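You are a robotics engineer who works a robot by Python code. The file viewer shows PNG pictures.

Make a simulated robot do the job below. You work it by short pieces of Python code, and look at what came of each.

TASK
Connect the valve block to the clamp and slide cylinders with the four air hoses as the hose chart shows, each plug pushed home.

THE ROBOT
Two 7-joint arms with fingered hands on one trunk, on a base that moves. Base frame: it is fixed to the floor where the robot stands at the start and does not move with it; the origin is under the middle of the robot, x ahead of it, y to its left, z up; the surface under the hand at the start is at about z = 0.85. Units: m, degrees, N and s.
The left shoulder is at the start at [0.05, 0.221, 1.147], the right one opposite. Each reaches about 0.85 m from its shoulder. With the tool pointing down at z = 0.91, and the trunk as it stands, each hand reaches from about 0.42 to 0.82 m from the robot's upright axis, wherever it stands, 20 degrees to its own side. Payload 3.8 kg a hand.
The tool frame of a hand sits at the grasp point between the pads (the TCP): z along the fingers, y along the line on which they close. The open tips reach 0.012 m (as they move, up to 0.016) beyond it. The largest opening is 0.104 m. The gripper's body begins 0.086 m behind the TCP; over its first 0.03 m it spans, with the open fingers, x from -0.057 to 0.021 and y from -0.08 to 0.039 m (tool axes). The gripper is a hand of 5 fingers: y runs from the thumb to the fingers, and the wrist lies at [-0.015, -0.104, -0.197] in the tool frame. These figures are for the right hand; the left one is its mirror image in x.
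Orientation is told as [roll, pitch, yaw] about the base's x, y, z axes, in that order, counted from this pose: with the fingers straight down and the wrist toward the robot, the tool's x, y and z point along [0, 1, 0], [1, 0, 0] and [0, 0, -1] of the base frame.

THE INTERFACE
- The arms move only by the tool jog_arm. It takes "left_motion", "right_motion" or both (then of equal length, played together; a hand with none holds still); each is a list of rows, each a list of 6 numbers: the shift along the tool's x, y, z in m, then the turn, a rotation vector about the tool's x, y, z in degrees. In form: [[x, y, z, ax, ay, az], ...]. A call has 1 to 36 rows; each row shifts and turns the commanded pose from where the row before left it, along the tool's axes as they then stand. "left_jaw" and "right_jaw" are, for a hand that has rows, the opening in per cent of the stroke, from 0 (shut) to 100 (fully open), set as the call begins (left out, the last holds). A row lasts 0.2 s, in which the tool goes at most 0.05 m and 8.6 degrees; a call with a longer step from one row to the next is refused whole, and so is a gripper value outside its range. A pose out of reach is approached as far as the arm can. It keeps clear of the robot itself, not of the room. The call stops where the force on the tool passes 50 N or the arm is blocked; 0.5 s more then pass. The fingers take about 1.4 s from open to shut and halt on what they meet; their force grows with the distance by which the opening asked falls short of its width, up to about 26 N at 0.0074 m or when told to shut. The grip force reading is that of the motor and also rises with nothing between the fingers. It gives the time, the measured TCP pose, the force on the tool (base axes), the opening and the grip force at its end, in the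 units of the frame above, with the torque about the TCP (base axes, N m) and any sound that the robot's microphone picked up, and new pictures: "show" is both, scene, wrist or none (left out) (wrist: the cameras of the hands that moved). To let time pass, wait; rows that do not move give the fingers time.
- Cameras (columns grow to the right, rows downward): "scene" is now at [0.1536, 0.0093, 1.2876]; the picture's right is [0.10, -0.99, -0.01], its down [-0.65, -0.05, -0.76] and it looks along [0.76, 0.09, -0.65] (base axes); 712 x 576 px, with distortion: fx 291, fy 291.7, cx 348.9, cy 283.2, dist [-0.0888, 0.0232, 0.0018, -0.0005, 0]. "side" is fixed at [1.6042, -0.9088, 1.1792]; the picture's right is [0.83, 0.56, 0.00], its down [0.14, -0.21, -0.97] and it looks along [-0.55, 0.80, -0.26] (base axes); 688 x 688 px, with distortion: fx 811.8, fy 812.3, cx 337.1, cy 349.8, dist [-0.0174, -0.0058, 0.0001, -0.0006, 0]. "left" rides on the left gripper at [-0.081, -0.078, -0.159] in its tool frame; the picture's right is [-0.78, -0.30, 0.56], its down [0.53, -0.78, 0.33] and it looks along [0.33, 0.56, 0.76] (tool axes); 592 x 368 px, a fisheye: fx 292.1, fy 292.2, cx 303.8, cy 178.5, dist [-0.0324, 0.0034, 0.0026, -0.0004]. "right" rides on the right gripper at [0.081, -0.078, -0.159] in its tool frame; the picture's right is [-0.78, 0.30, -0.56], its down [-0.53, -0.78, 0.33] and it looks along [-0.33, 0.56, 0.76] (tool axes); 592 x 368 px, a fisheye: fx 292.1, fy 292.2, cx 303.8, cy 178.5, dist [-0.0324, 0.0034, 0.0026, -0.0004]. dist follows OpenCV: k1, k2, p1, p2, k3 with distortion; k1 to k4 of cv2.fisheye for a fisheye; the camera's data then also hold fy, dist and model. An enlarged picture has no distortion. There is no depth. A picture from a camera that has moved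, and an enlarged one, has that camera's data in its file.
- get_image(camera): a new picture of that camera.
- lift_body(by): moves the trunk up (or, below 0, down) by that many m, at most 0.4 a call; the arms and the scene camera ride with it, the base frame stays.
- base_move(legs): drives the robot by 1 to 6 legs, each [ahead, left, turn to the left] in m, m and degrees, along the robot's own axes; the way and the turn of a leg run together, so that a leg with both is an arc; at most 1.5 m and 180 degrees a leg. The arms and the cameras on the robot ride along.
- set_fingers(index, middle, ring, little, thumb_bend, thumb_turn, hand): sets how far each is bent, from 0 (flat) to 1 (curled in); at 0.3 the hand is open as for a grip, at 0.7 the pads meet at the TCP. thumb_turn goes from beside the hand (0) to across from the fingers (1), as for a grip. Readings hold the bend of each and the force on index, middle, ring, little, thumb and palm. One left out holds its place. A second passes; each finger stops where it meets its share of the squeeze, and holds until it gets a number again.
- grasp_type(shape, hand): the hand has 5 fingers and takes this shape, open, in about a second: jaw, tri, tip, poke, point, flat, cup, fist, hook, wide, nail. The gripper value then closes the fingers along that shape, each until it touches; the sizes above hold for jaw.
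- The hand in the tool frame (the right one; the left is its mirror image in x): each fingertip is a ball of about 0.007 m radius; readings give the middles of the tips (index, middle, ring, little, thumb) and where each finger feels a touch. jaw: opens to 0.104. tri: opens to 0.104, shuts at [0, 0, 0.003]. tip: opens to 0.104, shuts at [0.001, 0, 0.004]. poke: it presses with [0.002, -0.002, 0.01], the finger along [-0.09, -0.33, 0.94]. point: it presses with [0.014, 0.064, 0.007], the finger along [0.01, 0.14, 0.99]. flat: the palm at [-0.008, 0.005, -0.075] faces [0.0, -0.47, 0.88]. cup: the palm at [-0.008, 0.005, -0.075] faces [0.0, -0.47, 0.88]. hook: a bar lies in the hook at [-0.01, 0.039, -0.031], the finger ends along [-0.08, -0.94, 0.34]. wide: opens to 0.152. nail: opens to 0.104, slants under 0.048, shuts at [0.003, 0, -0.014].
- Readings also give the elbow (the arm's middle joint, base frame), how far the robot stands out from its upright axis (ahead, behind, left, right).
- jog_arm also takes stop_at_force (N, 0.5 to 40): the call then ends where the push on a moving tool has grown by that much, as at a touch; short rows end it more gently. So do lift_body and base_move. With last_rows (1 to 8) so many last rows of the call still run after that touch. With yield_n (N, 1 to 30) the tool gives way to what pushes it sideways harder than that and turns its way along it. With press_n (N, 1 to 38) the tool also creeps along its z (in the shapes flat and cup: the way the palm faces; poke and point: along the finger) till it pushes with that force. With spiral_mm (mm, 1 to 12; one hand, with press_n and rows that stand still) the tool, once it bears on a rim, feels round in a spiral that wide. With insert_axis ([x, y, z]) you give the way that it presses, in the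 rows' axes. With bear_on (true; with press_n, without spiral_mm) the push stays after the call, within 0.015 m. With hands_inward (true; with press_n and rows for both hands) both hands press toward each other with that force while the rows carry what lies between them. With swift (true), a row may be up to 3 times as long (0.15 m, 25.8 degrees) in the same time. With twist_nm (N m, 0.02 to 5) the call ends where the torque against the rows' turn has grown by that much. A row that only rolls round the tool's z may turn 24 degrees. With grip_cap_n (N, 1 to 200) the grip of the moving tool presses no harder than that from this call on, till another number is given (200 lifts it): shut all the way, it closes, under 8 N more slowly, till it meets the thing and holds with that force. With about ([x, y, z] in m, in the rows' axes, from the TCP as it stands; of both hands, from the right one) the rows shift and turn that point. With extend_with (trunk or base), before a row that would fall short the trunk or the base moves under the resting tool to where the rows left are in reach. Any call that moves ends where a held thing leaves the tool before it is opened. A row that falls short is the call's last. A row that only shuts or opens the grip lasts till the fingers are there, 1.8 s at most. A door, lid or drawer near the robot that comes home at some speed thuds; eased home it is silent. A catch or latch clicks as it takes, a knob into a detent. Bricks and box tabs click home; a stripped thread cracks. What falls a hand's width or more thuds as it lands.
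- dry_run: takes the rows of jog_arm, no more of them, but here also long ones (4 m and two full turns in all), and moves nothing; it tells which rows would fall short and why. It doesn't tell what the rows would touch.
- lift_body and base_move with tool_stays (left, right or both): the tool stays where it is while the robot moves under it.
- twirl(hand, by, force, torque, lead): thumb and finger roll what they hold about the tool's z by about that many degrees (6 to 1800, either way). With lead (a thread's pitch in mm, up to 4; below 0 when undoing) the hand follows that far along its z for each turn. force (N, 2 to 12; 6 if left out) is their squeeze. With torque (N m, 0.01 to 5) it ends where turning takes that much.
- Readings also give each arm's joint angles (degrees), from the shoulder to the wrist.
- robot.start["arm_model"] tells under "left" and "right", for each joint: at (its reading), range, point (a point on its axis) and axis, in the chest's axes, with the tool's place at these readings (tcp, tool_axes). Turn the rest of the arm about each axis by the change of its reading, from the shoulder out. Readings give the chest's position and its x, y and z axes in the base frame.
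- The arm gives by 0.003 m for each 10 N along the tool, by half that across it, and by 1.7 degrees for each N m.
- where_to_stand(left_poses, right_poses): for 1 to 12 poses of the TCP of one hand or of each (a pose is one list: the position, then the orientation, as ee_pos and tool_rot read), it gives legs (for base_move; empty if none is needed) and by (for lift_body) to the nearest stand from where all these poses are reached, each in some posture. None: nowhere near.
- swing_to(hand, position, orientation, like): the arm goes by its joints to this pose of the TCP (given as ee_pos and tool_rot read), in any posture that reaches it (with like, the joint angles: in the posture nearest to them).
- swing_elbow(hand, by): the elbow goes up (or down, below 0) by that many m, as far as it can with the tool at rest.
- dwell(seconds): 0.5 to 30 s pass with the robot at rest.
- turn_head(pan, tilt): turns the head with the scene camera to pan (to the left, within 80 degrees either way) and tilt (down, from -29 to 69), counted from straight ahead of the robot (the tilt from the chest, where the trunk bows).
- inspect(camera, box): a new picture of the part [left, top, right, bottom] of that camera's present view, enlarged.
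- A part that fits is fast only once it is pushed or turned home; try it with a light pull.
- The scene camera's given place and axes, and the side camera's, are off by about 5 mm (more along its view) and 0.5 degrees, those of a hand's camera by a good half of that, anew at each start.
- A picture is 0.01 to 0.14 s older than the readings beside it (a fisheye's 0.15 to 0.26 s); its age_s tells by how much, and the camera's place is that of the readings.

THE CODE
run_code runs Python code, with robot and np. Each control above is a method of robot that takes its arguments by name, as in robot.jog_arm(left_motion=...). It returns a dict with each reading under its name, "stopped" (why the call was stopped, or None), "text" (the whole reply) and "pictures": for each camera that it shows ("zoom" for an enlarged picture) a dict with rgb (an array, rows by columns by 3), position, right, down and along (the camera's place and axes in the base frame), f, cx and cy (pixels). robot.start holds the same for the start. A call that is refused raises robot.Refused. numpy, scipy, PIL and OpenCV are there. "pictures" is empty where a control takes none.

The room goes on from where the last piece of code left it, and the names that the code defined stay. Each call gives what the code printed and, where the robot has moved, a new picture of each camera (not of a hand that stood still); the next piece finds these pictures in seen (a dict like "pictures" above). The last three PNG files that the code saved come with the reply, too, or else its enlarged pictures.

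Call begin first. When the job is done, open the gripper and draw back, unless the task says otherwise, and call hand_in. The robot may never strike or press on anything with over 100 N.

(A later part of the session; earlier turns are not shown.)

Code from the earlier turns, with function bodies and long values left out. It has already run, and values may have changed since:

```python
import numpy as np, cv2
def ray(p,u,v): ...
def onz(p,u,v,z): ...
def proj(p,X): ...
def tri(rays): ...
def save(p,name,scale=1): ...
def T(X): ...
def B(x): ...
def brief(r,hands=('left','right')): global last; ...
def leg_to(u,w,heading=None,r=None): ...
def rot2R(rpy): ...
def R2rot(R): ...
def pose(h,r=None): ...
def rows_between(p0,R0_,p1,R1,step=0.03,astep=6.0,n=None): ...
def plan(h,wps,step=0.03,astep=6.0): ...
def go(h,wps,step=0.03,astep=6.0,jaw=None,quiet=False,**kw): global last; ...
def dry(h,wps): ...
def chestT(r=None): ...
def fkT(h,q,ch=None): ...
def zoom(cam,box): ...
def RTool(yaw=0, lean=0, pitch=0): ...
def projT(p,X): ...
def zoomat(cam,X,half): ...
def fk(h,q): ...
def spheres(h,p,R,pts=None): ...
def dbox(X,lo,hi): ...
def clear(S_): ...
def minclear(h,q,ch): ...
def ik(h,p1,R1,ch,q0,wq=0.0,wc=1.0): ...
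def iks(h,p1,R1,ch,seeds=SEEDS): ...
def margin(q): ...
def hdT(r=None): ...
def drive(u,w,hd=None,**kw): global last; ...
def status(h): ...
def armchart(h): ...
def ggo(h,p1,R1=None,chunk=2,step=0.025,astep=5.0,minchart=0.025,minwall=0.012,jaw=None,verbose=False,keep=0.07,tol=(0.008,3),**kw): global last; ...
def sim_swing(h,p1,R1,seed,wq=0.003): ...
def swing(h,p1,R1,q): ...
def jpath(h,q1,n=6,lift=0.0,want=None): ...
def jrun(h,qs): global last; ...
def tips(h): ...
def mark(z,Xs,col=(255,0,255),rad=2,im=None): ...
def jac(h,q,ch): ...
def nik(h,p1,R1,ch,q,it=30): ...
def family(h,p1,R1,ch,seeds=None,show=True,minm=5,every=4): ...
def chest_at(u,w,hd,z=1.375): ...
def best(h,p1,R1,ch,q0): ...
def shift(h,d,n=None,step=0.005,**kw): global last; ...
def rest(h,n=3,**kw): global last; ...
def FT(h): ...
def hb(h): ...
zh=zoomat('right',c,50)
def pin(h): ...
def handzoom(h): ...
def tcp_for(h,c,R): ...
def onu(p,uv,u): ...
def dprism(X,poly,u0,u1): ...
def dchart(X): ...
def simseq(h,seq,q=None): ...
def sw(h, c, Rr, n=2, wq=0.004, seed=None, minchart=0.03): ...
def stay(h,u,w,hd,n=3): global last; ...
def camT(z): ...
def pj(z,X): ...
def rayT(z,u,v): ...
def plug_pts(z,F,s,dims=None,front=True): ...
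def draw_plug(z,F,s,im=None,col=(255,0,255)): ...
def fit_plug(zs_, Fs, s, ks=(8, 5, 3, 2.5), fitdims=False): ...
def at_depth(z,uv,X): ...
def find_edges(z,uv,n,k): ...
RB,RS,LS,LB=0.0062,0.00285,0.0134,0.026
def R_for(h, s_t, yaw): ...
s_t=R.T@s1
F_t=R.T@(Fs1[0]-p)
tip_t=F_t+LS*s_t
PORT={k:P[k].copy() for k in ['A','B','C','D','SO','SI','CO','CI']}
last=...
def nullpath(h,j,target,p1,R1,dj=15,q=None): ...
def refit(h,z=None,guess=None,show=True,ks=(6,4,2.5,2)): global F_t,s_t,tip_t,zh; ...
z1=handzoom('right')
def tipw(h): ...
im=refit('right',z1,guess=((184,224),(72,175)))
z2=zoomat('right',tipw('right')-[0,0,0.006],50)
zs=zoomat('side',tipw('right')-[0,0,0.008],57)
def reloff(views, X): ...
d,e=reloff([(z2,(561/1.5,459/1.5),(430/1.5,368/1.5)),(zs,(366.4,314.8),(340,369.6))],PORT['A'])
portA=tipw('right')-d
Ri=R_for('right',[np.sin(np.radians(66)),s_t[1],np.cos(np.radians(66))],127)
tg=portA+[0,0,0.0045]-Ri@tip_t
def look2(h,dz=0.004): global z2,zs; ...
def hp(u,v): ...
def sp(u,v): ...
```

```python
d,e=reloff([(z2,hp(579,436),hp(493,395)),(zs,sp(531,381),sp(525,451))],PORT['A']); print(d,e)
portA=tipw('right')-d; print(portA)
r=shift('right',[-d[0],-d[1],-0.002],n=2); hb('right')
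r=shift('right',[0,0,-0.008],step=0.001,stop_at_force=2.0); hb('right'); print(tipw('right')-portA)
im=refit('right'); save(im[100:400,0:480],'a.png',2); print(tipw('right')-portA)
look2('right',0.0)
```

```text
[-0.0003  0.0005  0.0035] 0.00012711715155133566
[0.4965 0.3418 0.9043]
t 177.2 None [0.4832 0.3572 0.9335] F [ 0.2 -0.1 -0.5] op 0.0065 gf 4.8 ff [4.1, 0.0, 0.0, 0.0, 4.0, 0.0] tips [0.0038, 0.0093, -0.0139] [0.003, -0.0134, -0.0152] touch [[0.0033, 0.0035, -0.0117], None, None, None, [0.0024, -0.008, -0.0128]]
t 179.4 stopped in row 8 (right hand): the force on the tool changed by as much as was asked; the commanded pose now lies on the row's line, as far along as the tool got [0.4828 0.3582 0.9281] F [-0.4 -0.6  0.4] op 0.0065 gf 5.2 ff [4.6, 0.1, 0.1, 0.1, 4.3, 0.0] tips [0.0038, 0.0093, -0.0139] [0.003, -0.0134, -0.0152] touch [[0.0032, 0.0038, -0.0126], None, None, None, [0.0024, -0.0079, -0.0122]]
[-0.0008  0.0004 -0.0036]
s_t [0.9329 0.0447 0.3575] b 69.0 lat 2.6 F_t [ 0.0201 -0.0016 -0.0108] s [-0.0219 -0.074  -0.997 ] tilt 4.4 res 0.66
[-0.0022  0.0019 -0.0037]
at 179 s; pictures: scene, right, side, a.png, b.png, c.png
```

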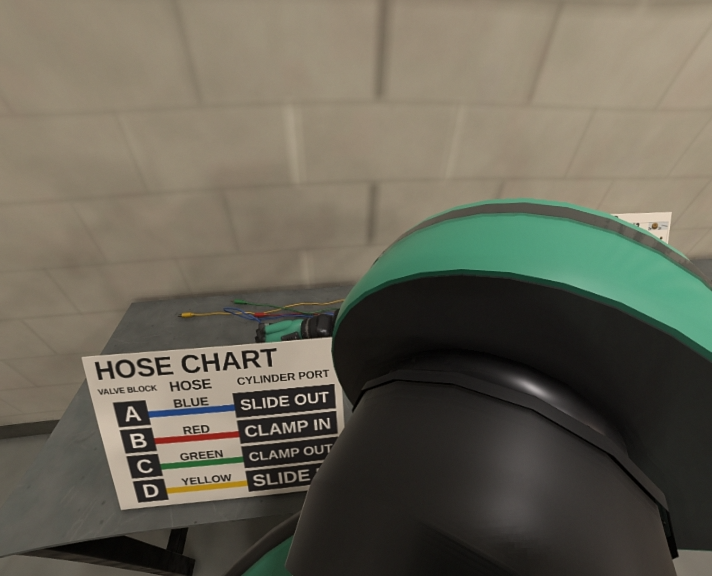

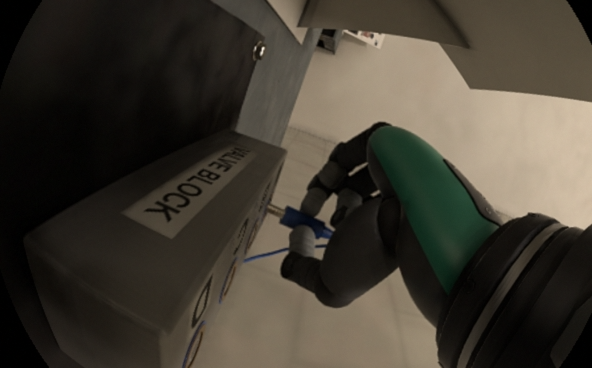

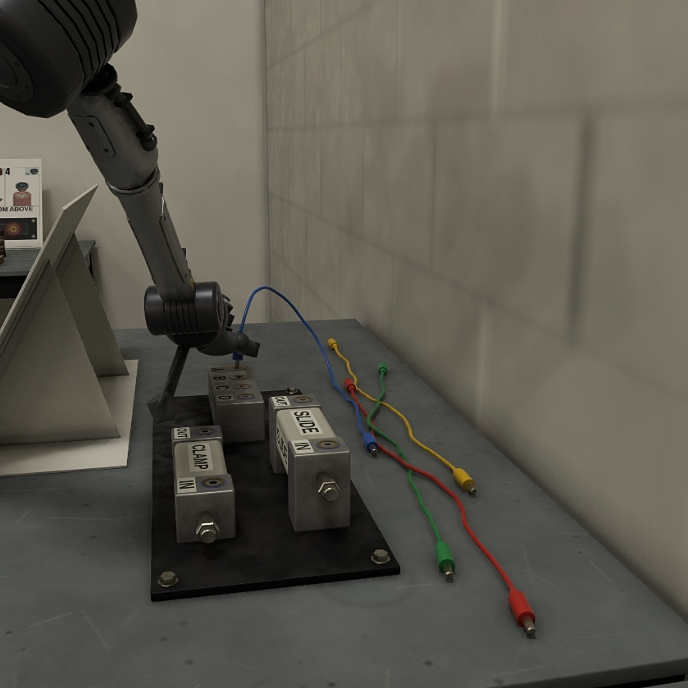

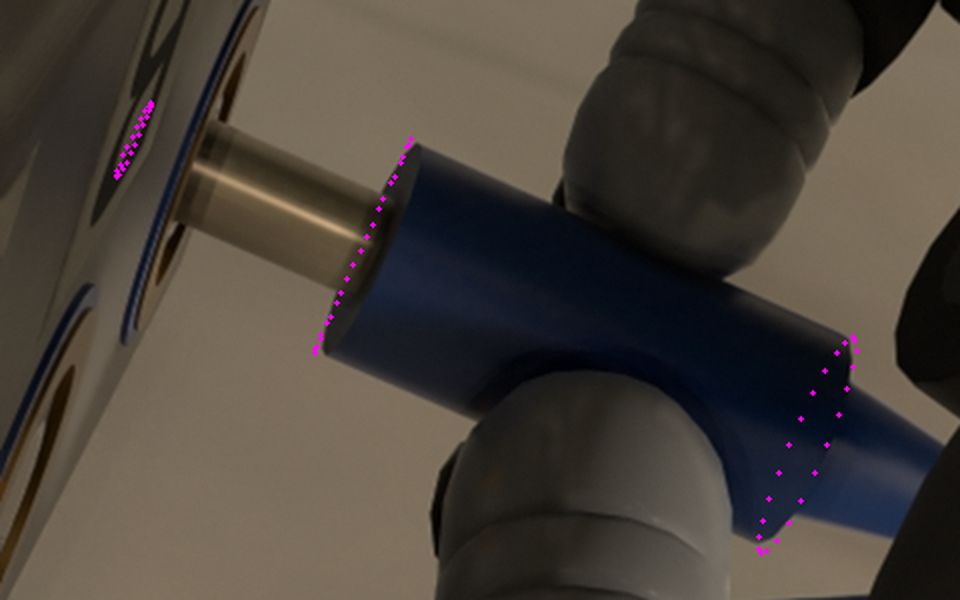

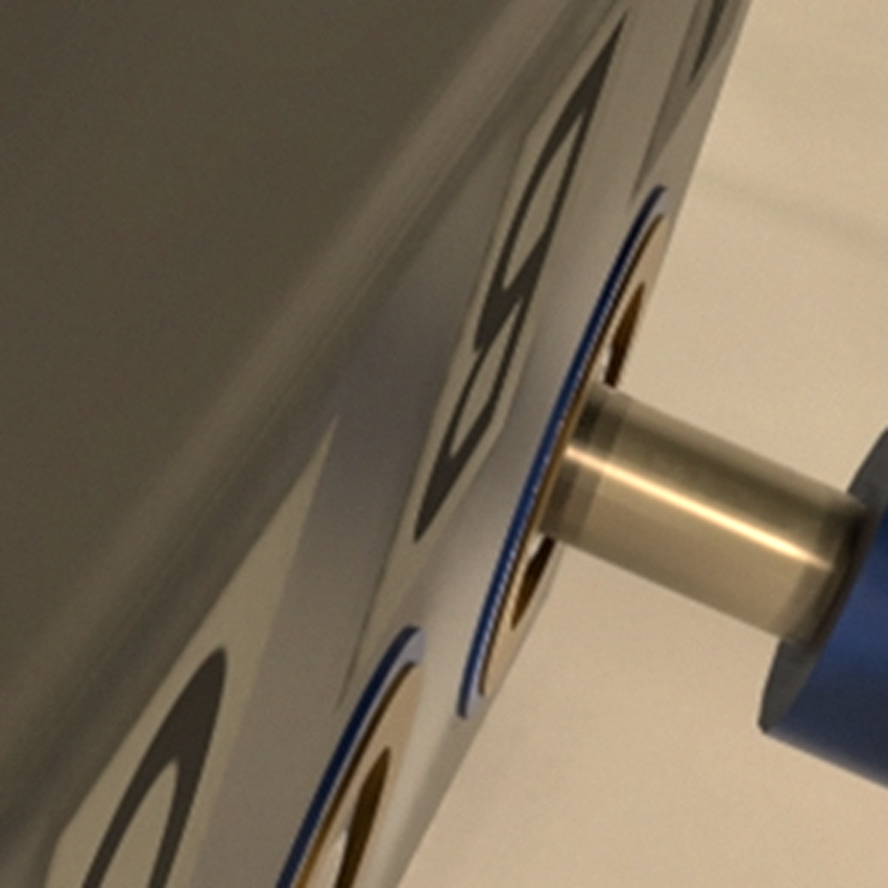

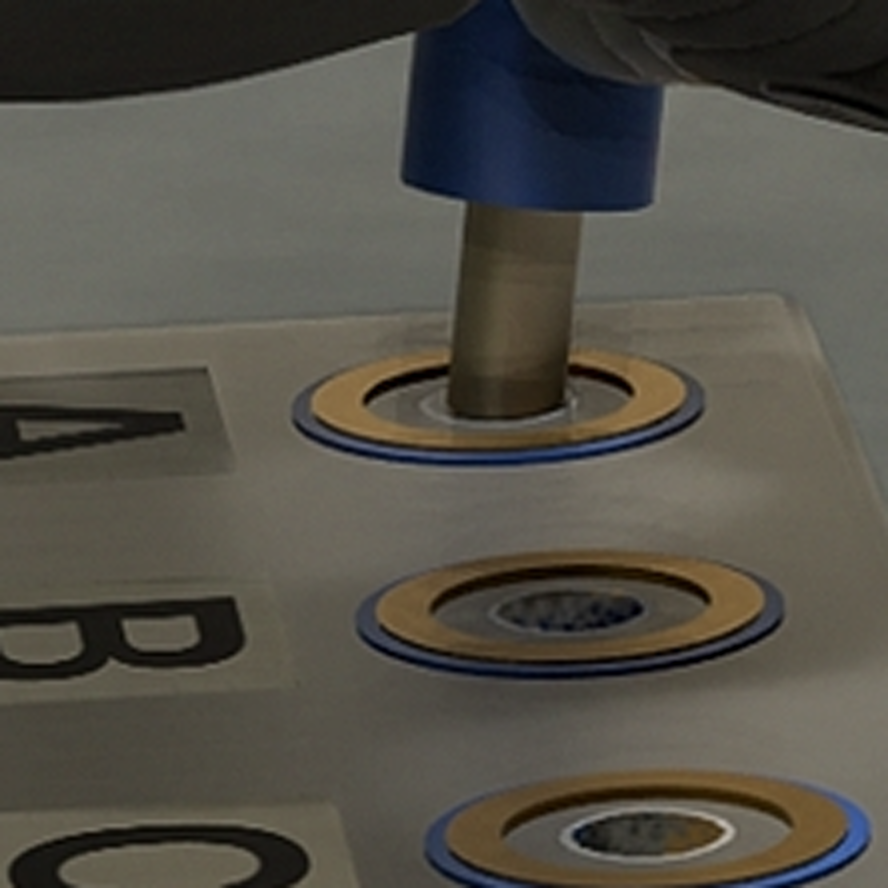

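```python
s_t=np.array([0.9695,-0.0185,0.2443]); F_t=np.array([0.0203,-0.0009,-0.0111]); tip_t=F_t+LS*s_t
p,R=pose('right'); s=R@s_t; print(s)
r=shift('right',[s[0]*0.027,s[1]*0.027,-0.0015],n=6,stop_at_force=3.0); hb('right')
r=shift('right',[0,0,-0.012],step=0.001,stop_at_force=3.0); hb('right'); print(tipw('right')-portA, status('right'))
look2('right',-0.008); save(handzoom('right'),'a.png')
```

```text
[ 0.0999 -0.1304 -0.9864]
t 181.1 None [0.4857 0.3543 0.928 ] F [0.4 0.5 1.2] op 0.0064 gf 4.3 ff [4.5, 0.0, 0.1, 0.0, 3.9, 0.1] tips [0.0041, 0.0096, -0.0127] [0.003, -0.0134, -0.0152] touch [[0.0027, 0.0038, -0.0108], None, None, None, [0.0023, -0.008, -0.0128]]
t 182.6 stopped in row 5 (right hand): the force on the tool changed by as much as was asked; the commanded pose now lies on the row's line, as far along as the tool got [0.4858 0.354  0.9258] F [-0.4  0.2 -1.5] op 0.006 gf 9.5 ff [8.9, 0.1, 0.0, 0.0, 8.1, 0.0] tips [0.0037, 0.0092, -0.0128] [0.003, -0.0134, -0.0152] touch [[0.0031, 0.0044, -0.011], None, None, None, [0.0032, -0.0072, -0.012]]
[ 0.0022 -0.0038 -0.0059] {'chart': 0.067, 'wall': 0.243, 'table': 0.042, 'valve': 0.02, 'slide': 0.079, 'clamp': 0.005, 'card': 0.28}
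at 183 s; pictures: scene, right, side, b.png, c.png, a.png
```

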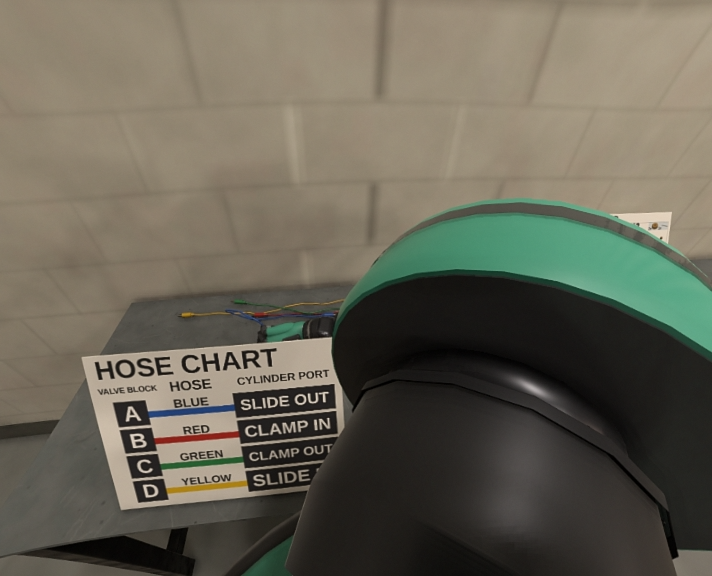

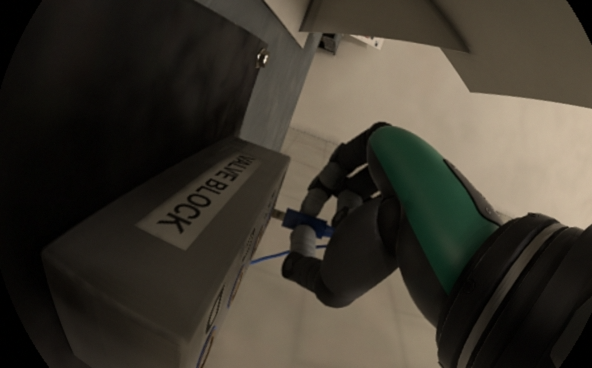

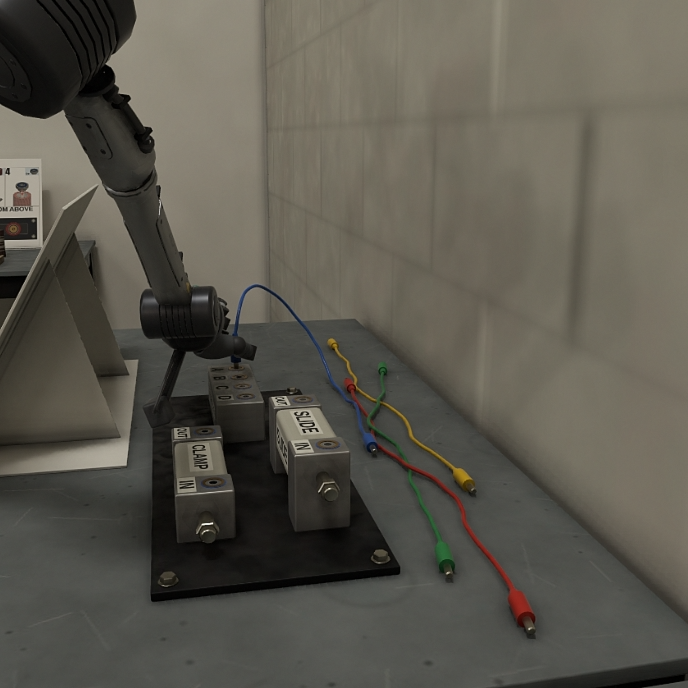

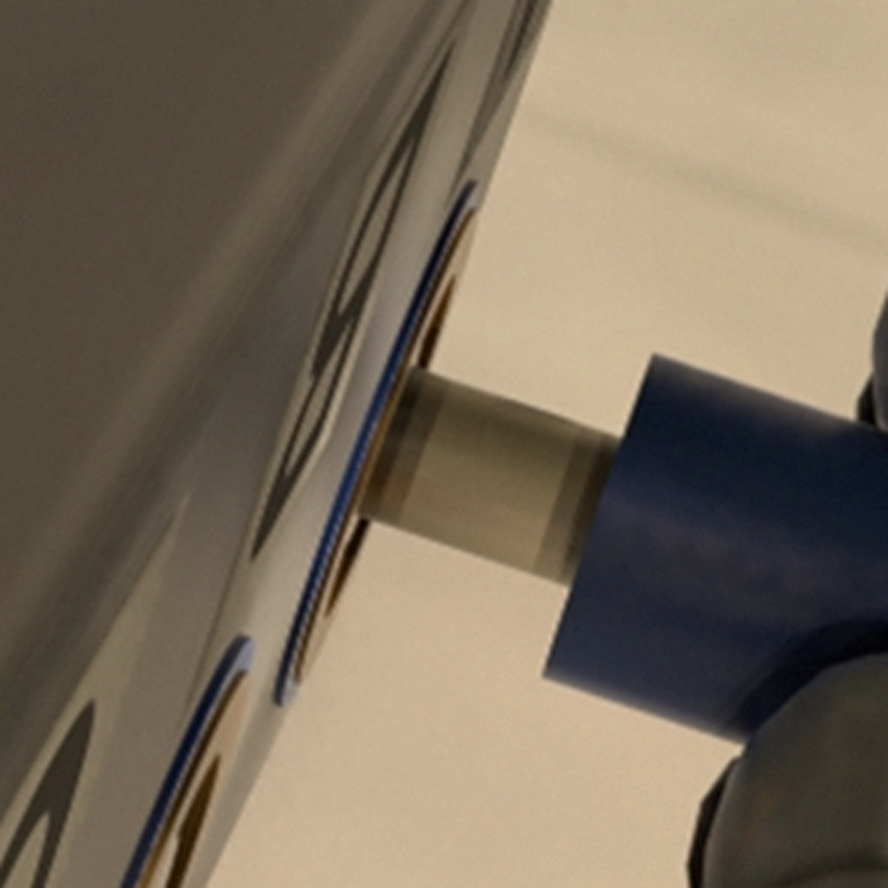

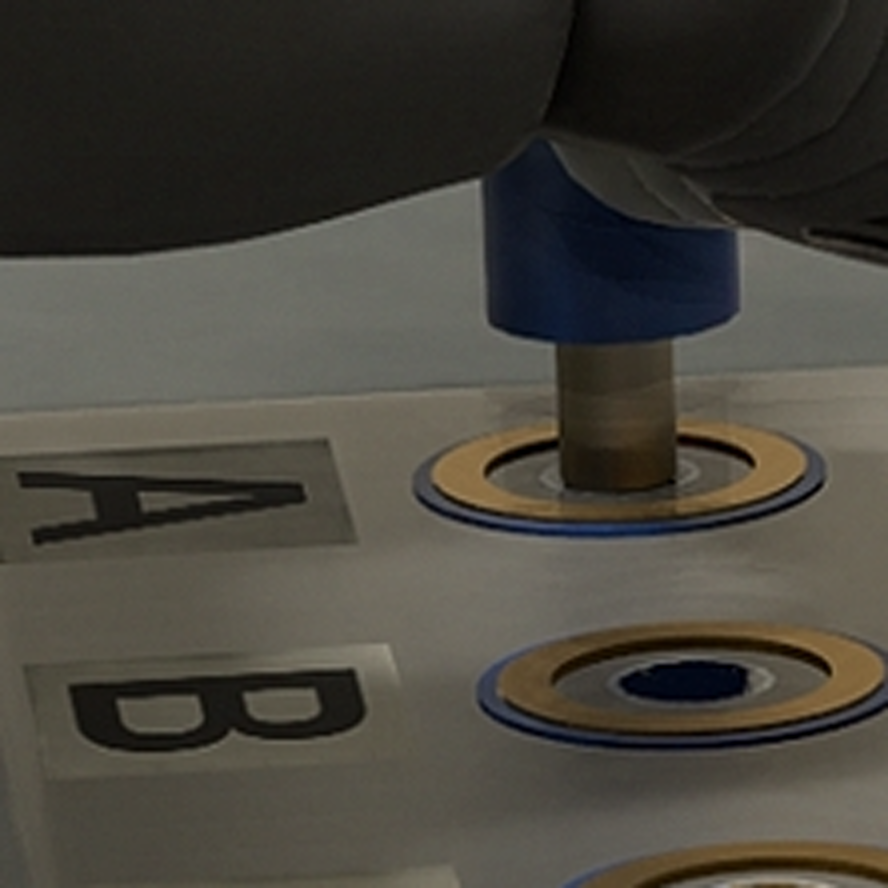

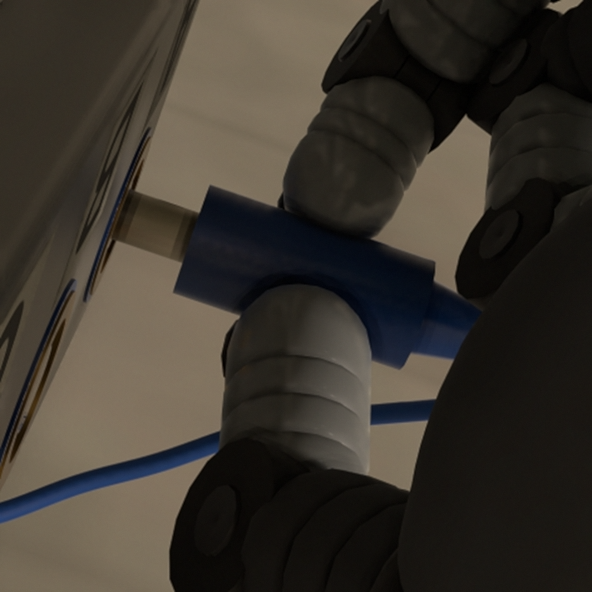

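```python
def snd():
    return [l for l in last['text'].split('\n') if 'sound' in l.lower() or 'click' in l.lower() or 'heard' in l.lower()]
r=shift('right',[0,0,-0.012],step=0.001,stop_at_force=9.0,grip_cap_n=14); hb('right'); print(tipw('right')-portA, snd())
look2('right',-0.010); save(handzoom('right'),'a.png')
```

```text
t 185.5 stopped in row 12 (right hand): the force on the tool changed by as much as was asked; the commanded pose now lies on the row's line, as far along as the tool got [0.4848 0.3568 0.9204] F [0.6 0.1 1.9] op 0.0061 gf 14.3 ff [12.9, 0.1, 0.0, 0.0, 11.6, 0.0] tips [0.0048, 0.0089, -0.0129] [0.0023, -0.0131, -0.0163] touch [[0.0032, 0.004, -0.011], None, None, None, [0.0026, -0.0076, -0.012]]
[ 0.0011 -0.001  -0.0114] []
at 185 s; pictures: scene, right, side, b.png, c.png, a.png
```

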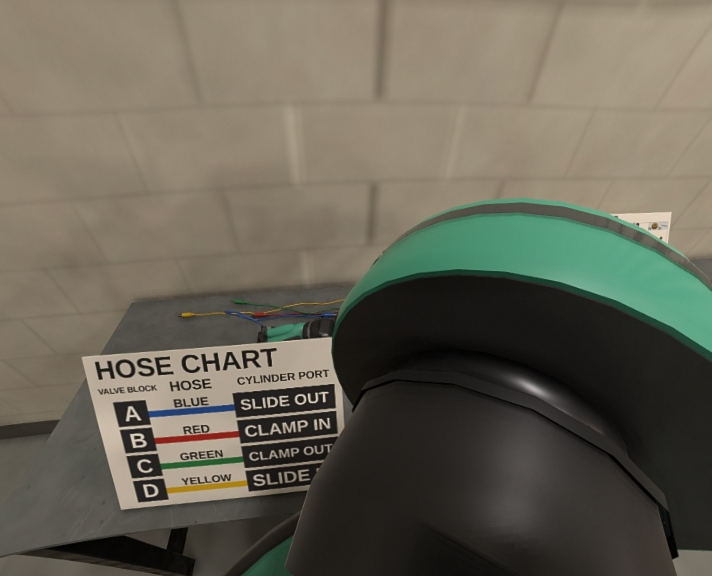

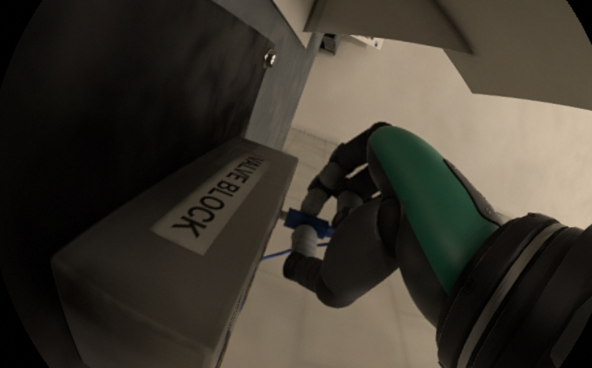

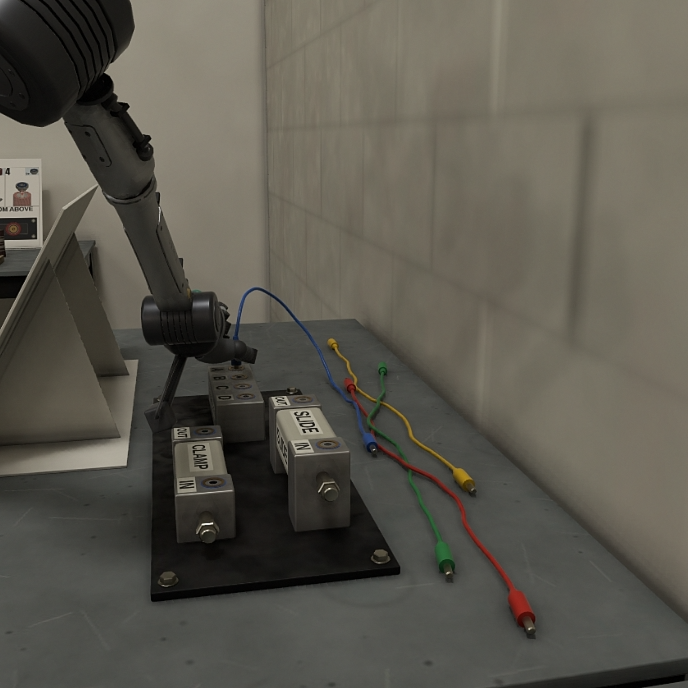

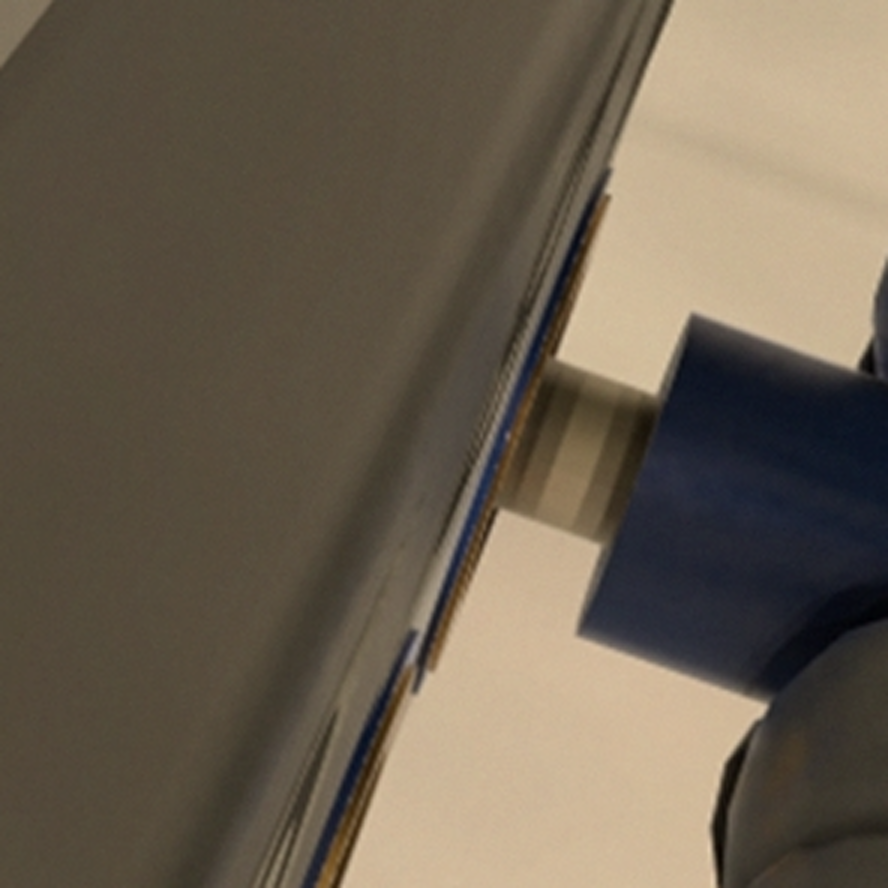

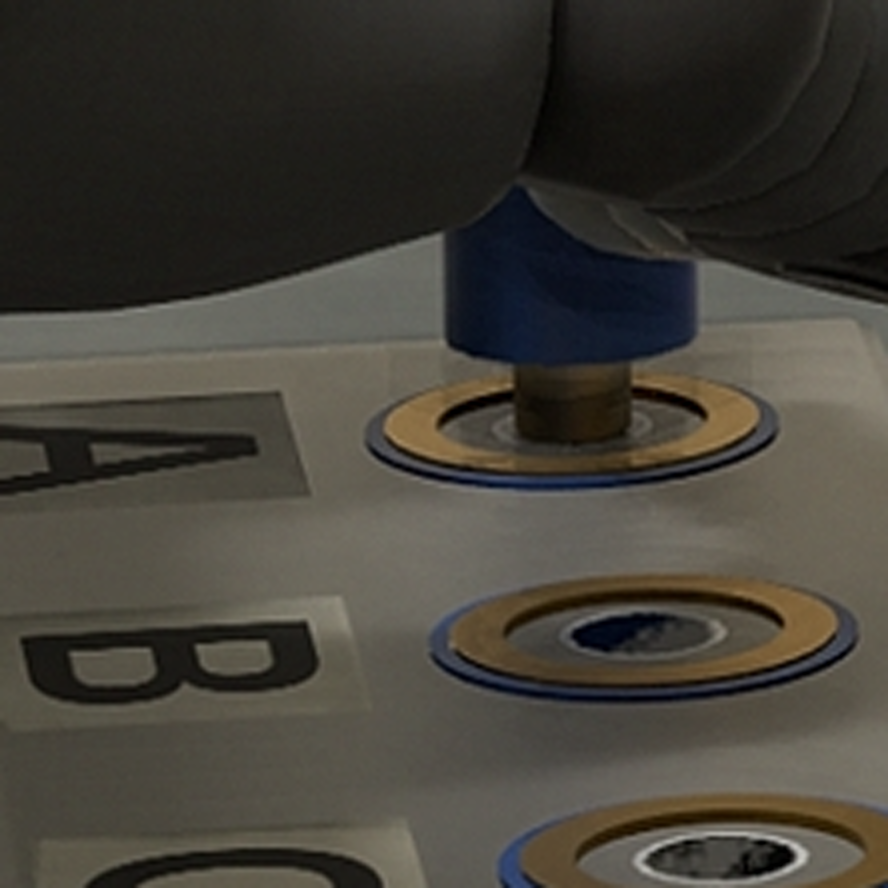

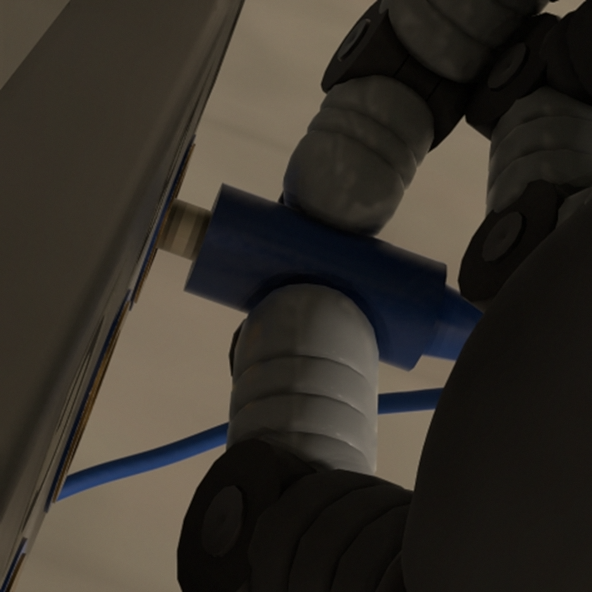

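```python
r=rest('right',4,right_jaw=19); hb('right')
p,R=pose('right'); fw=R[:,2].copy(); fw[2]=0; fw/=np.linalg.norm(fw)
za=handzoom('right')
r=shift('right',fw*0.004+[0,0,0.003],n=2); hb('right')
zb=handzoom('right')
r=rest('right',8,right_jaw=0,grip_cap_n=20); hb('right')
zc_=handzoom('right')
def strip(zs_,name='a.png',g=1.5,sz=440): save(np.hstack([cv2.resize(np.clip(z['rgb']*g,0,255).astype(np.uint8),(sz,sz),interpolation=cv2.INTER_AREA) for z in zs_]),name)
strip([za,zb,zc_])
```

```text
t 187.2 None [0.4866 0.3554 0.9196] F [0.9 0.  0.4] op 0.0194 gf 0.0 ff [0.1, 0.0, 0.1, 0.1, 0.1, 0.1] tips [0.0032, 0.0171, -0.0135] [0.0025, -0.0183, -0.0163] touch None
t 188.0 None [0.4844 0.3578 0.9218] F [-0.6 -0.1  0.3] op 0.0194 gf 0.0 ff [0.1, 0.2, 0.0, 0.0, 0.0, 0.0] tips [0.0032, 0.0171, -0.0135] [0.0025, -0.0183, -0.0163] touch None
t 190.3 None [0.4844 0.358  0.9217] F [ 0.8  1.  -0.1] op 0.0066 gf 19.3 ff [17.3, 0.1, 0.0, 0.0, 17.6, 0.0] tips [0.0044, 0.0088, -0.0144] [0.0018, -0.0114, -0.0161] touch [[0.0042, 0.0049, -0.0159], None, None, None, [0.0024, -0.0082, -0.0154]]
at 190 s; pictures: scene, right, side, a.png
```

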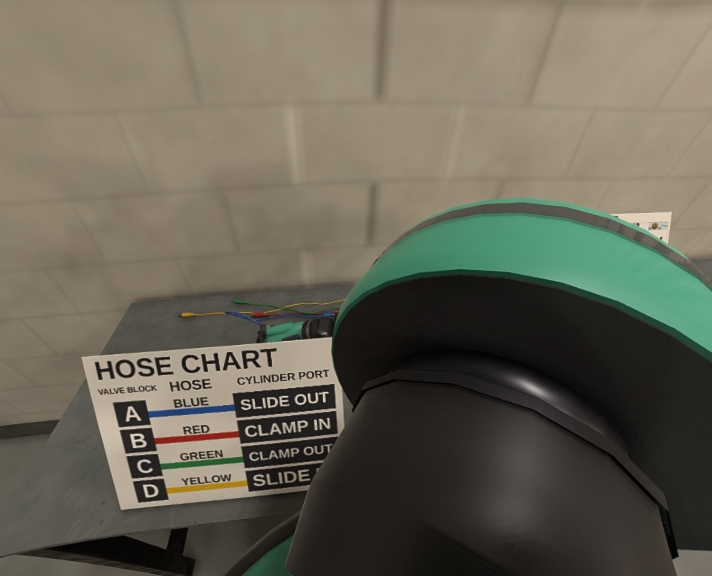

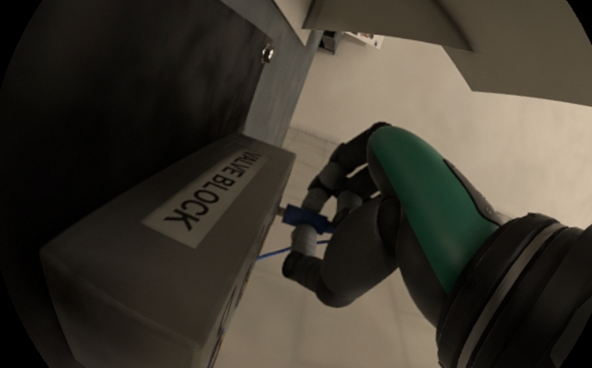

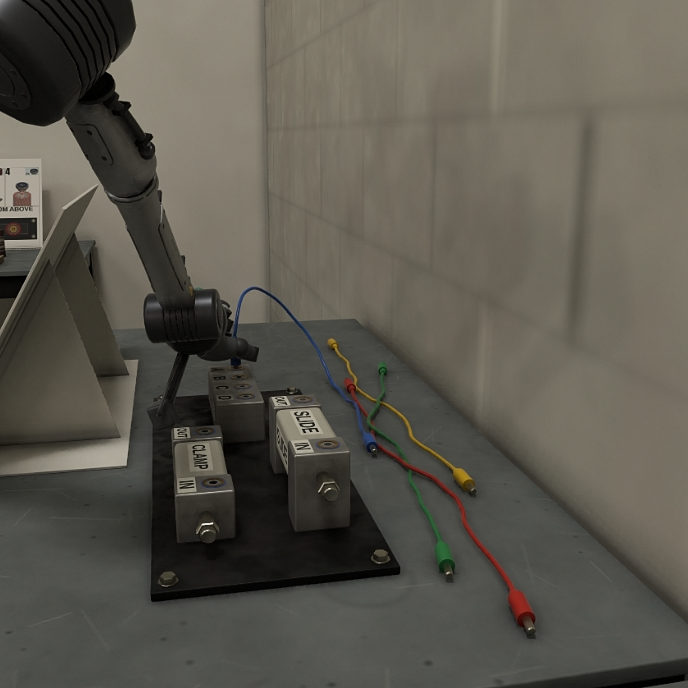

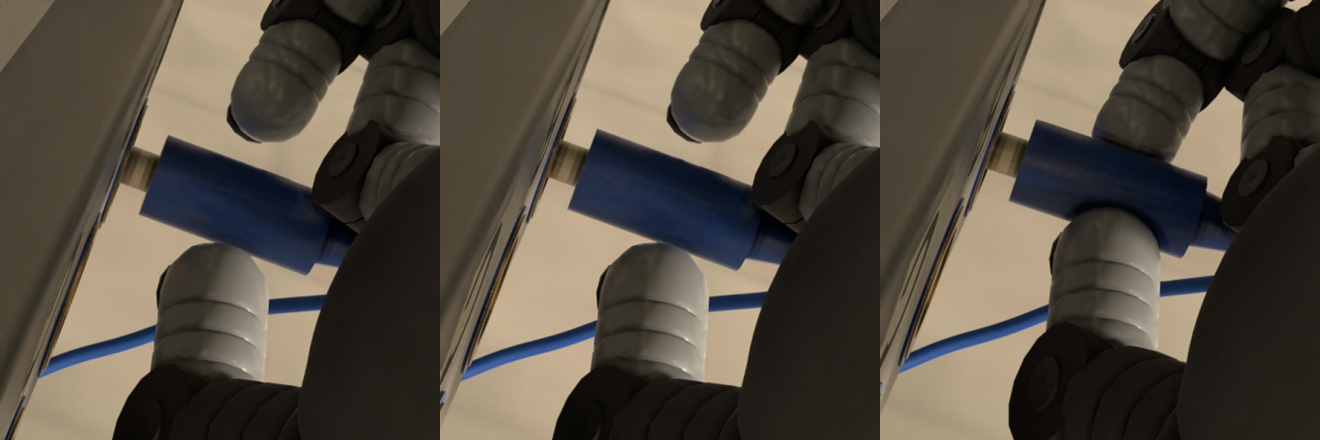

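```python
p0=pose('right')[0]
r=shift('right',[0,0,-0.014],step=0.001,stop_at_force=20.0,grip_cap_n=26); hb('right'); print(pose('right')[0]-p0, snd()); print(r['text'][-300:])
look2('right',-0.014); save(handzoom('right'),'a.png')
```

```text
t 193.4 None [0.4813 0.3577 0.9197] F [ 1.6  0.3 17.9] op 0.0066 gf 26.1 ff [22.8, 0.1, 0.0, 0.0, 25.9, 0.0] tips [0.0044, 0.0088, -0.0144] [0.0, -0.012, -0.0169] touch [[0.0043, 0.0055, -0.0151], None, None, None, [0.001, -0.0065, -0.017]]
[-0.003  -0.0003 -0.002 ] []
 left (down, up): [-0.418, 0.038]
robot x, y, heading: [0.6536, -0.6797, 98.7]
stands out: [0.546, 0.371, 0.514, 0.557]
chest position: [0.6584, -0.7092, 1.3494]
chest axes: [[-0.1472, 0.9891, -0.003], [-0.9891, -0.1472, -0.0009], [-0.0013, 0.0028, 1.0]]
head pan, tilt: [-59.9, 40.0]
stops so far: 1
at 193 s; pictures: scene, right, side, b.png, c.png, a.png
```

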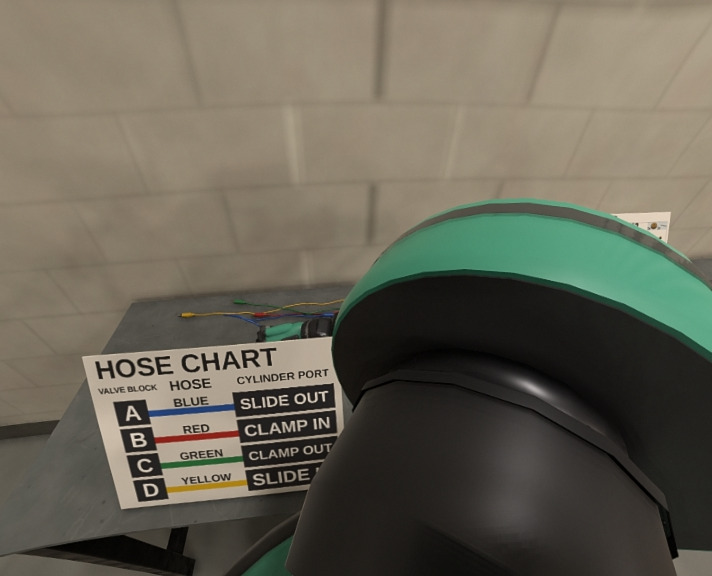

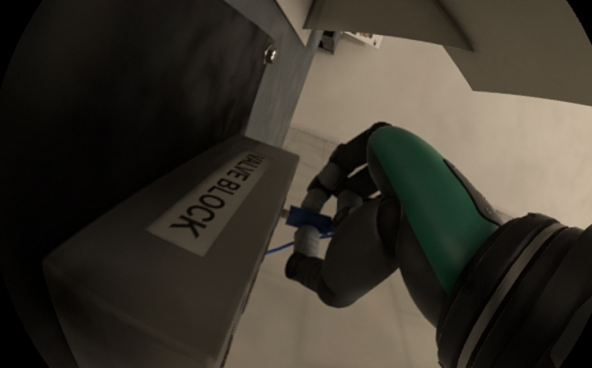

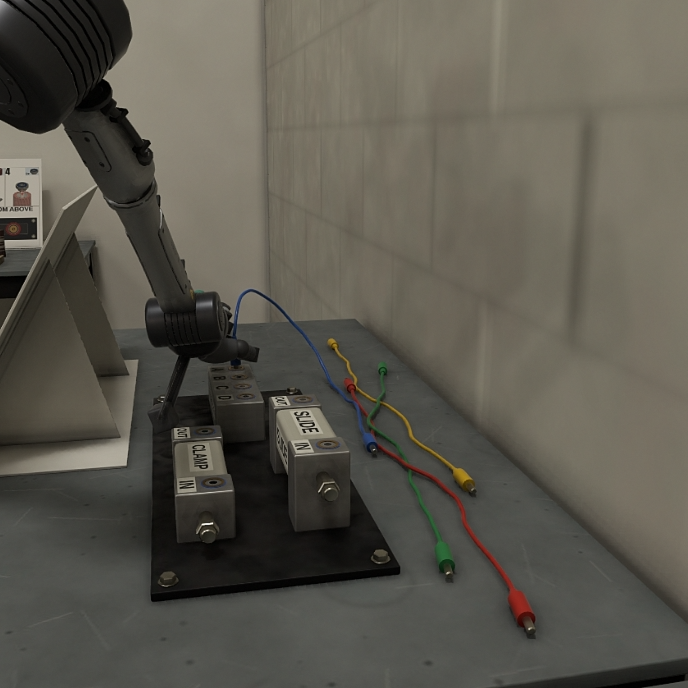

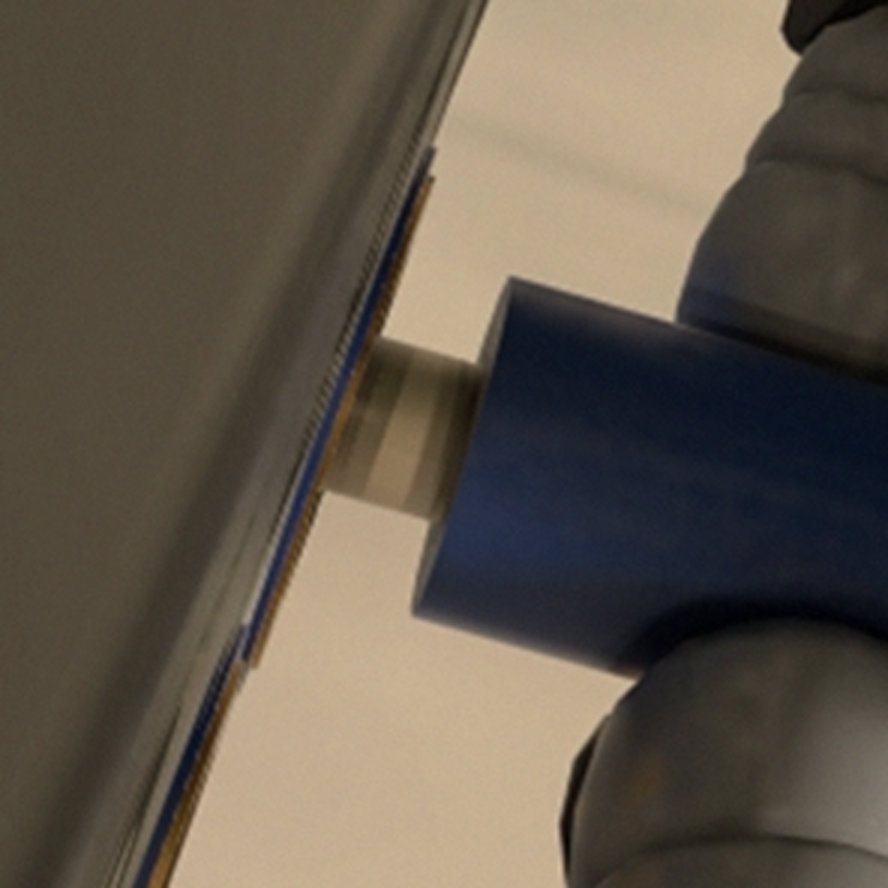

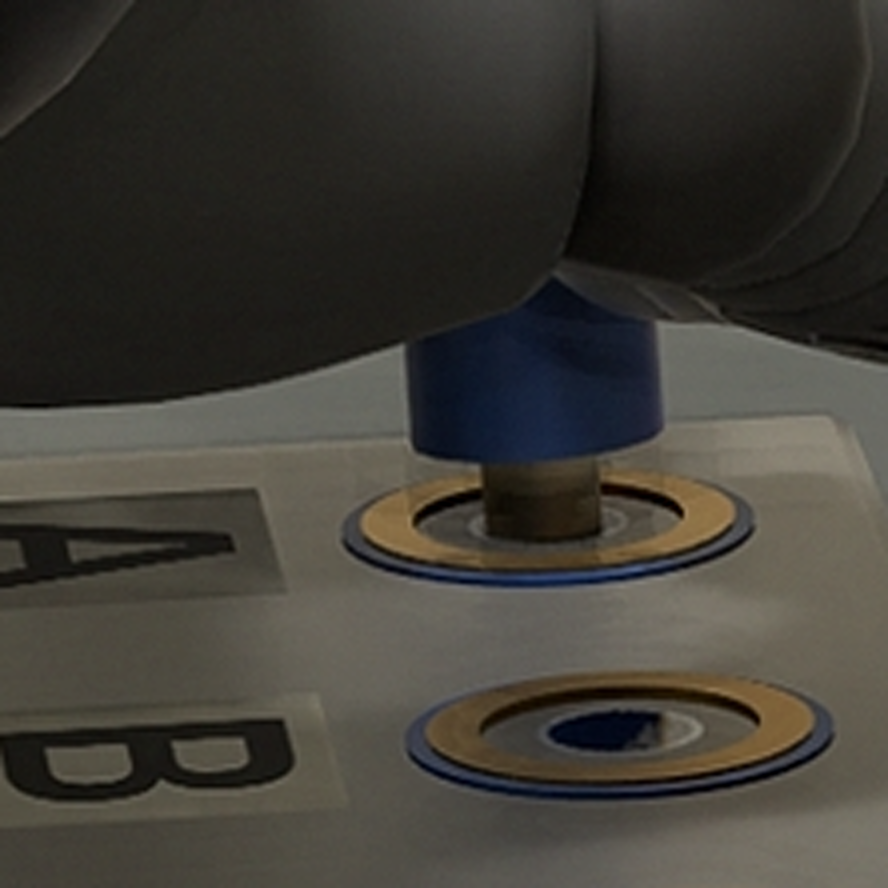

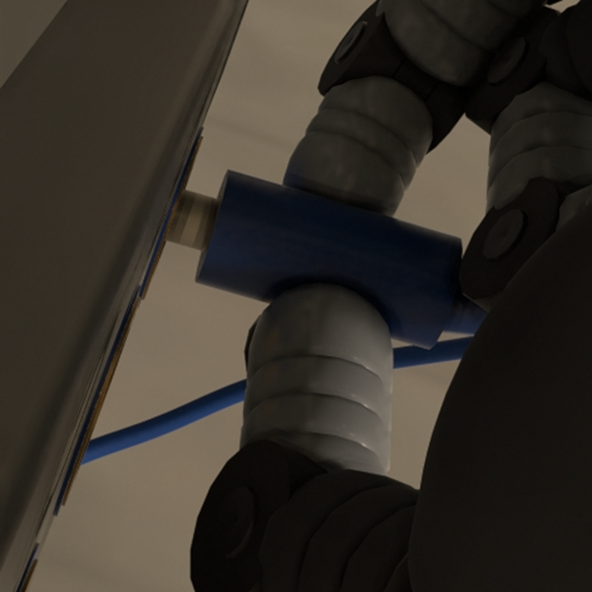

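```python
print([k for k in last.keys()])
r=shift('right',[0.0025,0.001,0],n=3); r=rest('right',3); hb('right'); print(pose('right')[0]-p0, snd())
za=handzoom('right')
for i in range(3):
    r=shift('right',[0.0008,0,-0.004],n=4); r=rest('right',2); hb('right'); print(pose('right')[0]-p0, snd())
    if pose('right')[0][2]-p0[2]<-0.006: break
zb=handzoom('right'); strip([za,zb],sz=592)
look2('right',-0.014)
```

```text
['stopped', 'text', 'time', 'left_ee_pos', 'left_tool_rot', 'left_ft_force', 'left_moment', 'left_opening', 'left_grasp_force', 'left_shape', 'left_bend', 'left_finger forces', 'left_fingertips', 'left_joint angles', 'left_elbow', 'right_ee_pos', 'right_tool_rot', 'right_ft_force', 'right_moment', 'right_opening', 'right_grasp_force', 'right_shape', 'right_bend', 'right_finger forces', 'right_fingertips', 'right_touch', 'right_joint angles', 'right_elbow', "right joints allow a turn about the tool's z of", 'trunk travel left (down, up)', 'robot x, y, heading', 'stands out', 'chest position', 'chest axes', 'head pan, tilt', 'stops so far', 'pictures']
t 194.9 None [0.4811 0.3581 0.9173] F [-0.8  0.4 17.7] op 0.0062 gf 25.5 ff [25.2, 0.0, 0.0, 0.1, 25.5, 0.0] tips [0.0044, 0.0088, -0.0144] [-0.0012, -0.0113, -0.0169] touch [[0.0037, 0.0047, -0.0152], None, None, None, [-0.0003, -0.0069, -0.0186]]
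[-0.0033  0.0001 -0.0044] []
t 196.4 None [0.4828 0.3585 0.9157] F [-1.9 -0.4 20.1] op 0.0062 gf 25.9 ff [26.1, 0.0, 0.0, 0.1, 25.5, 0.0] tips [0.0044, 0.0088, -0.0144] [-0.001, -0.0109, -0.0184] touch [[0.0041, 0.0063, -0.015], None, None, None, [-0.0017, -0.0066, -0.0175]]
[-0.0015  0.0005 -0.006 ] []
at 196 s; pictures: scene, side, a.png, b.png, c.png
```

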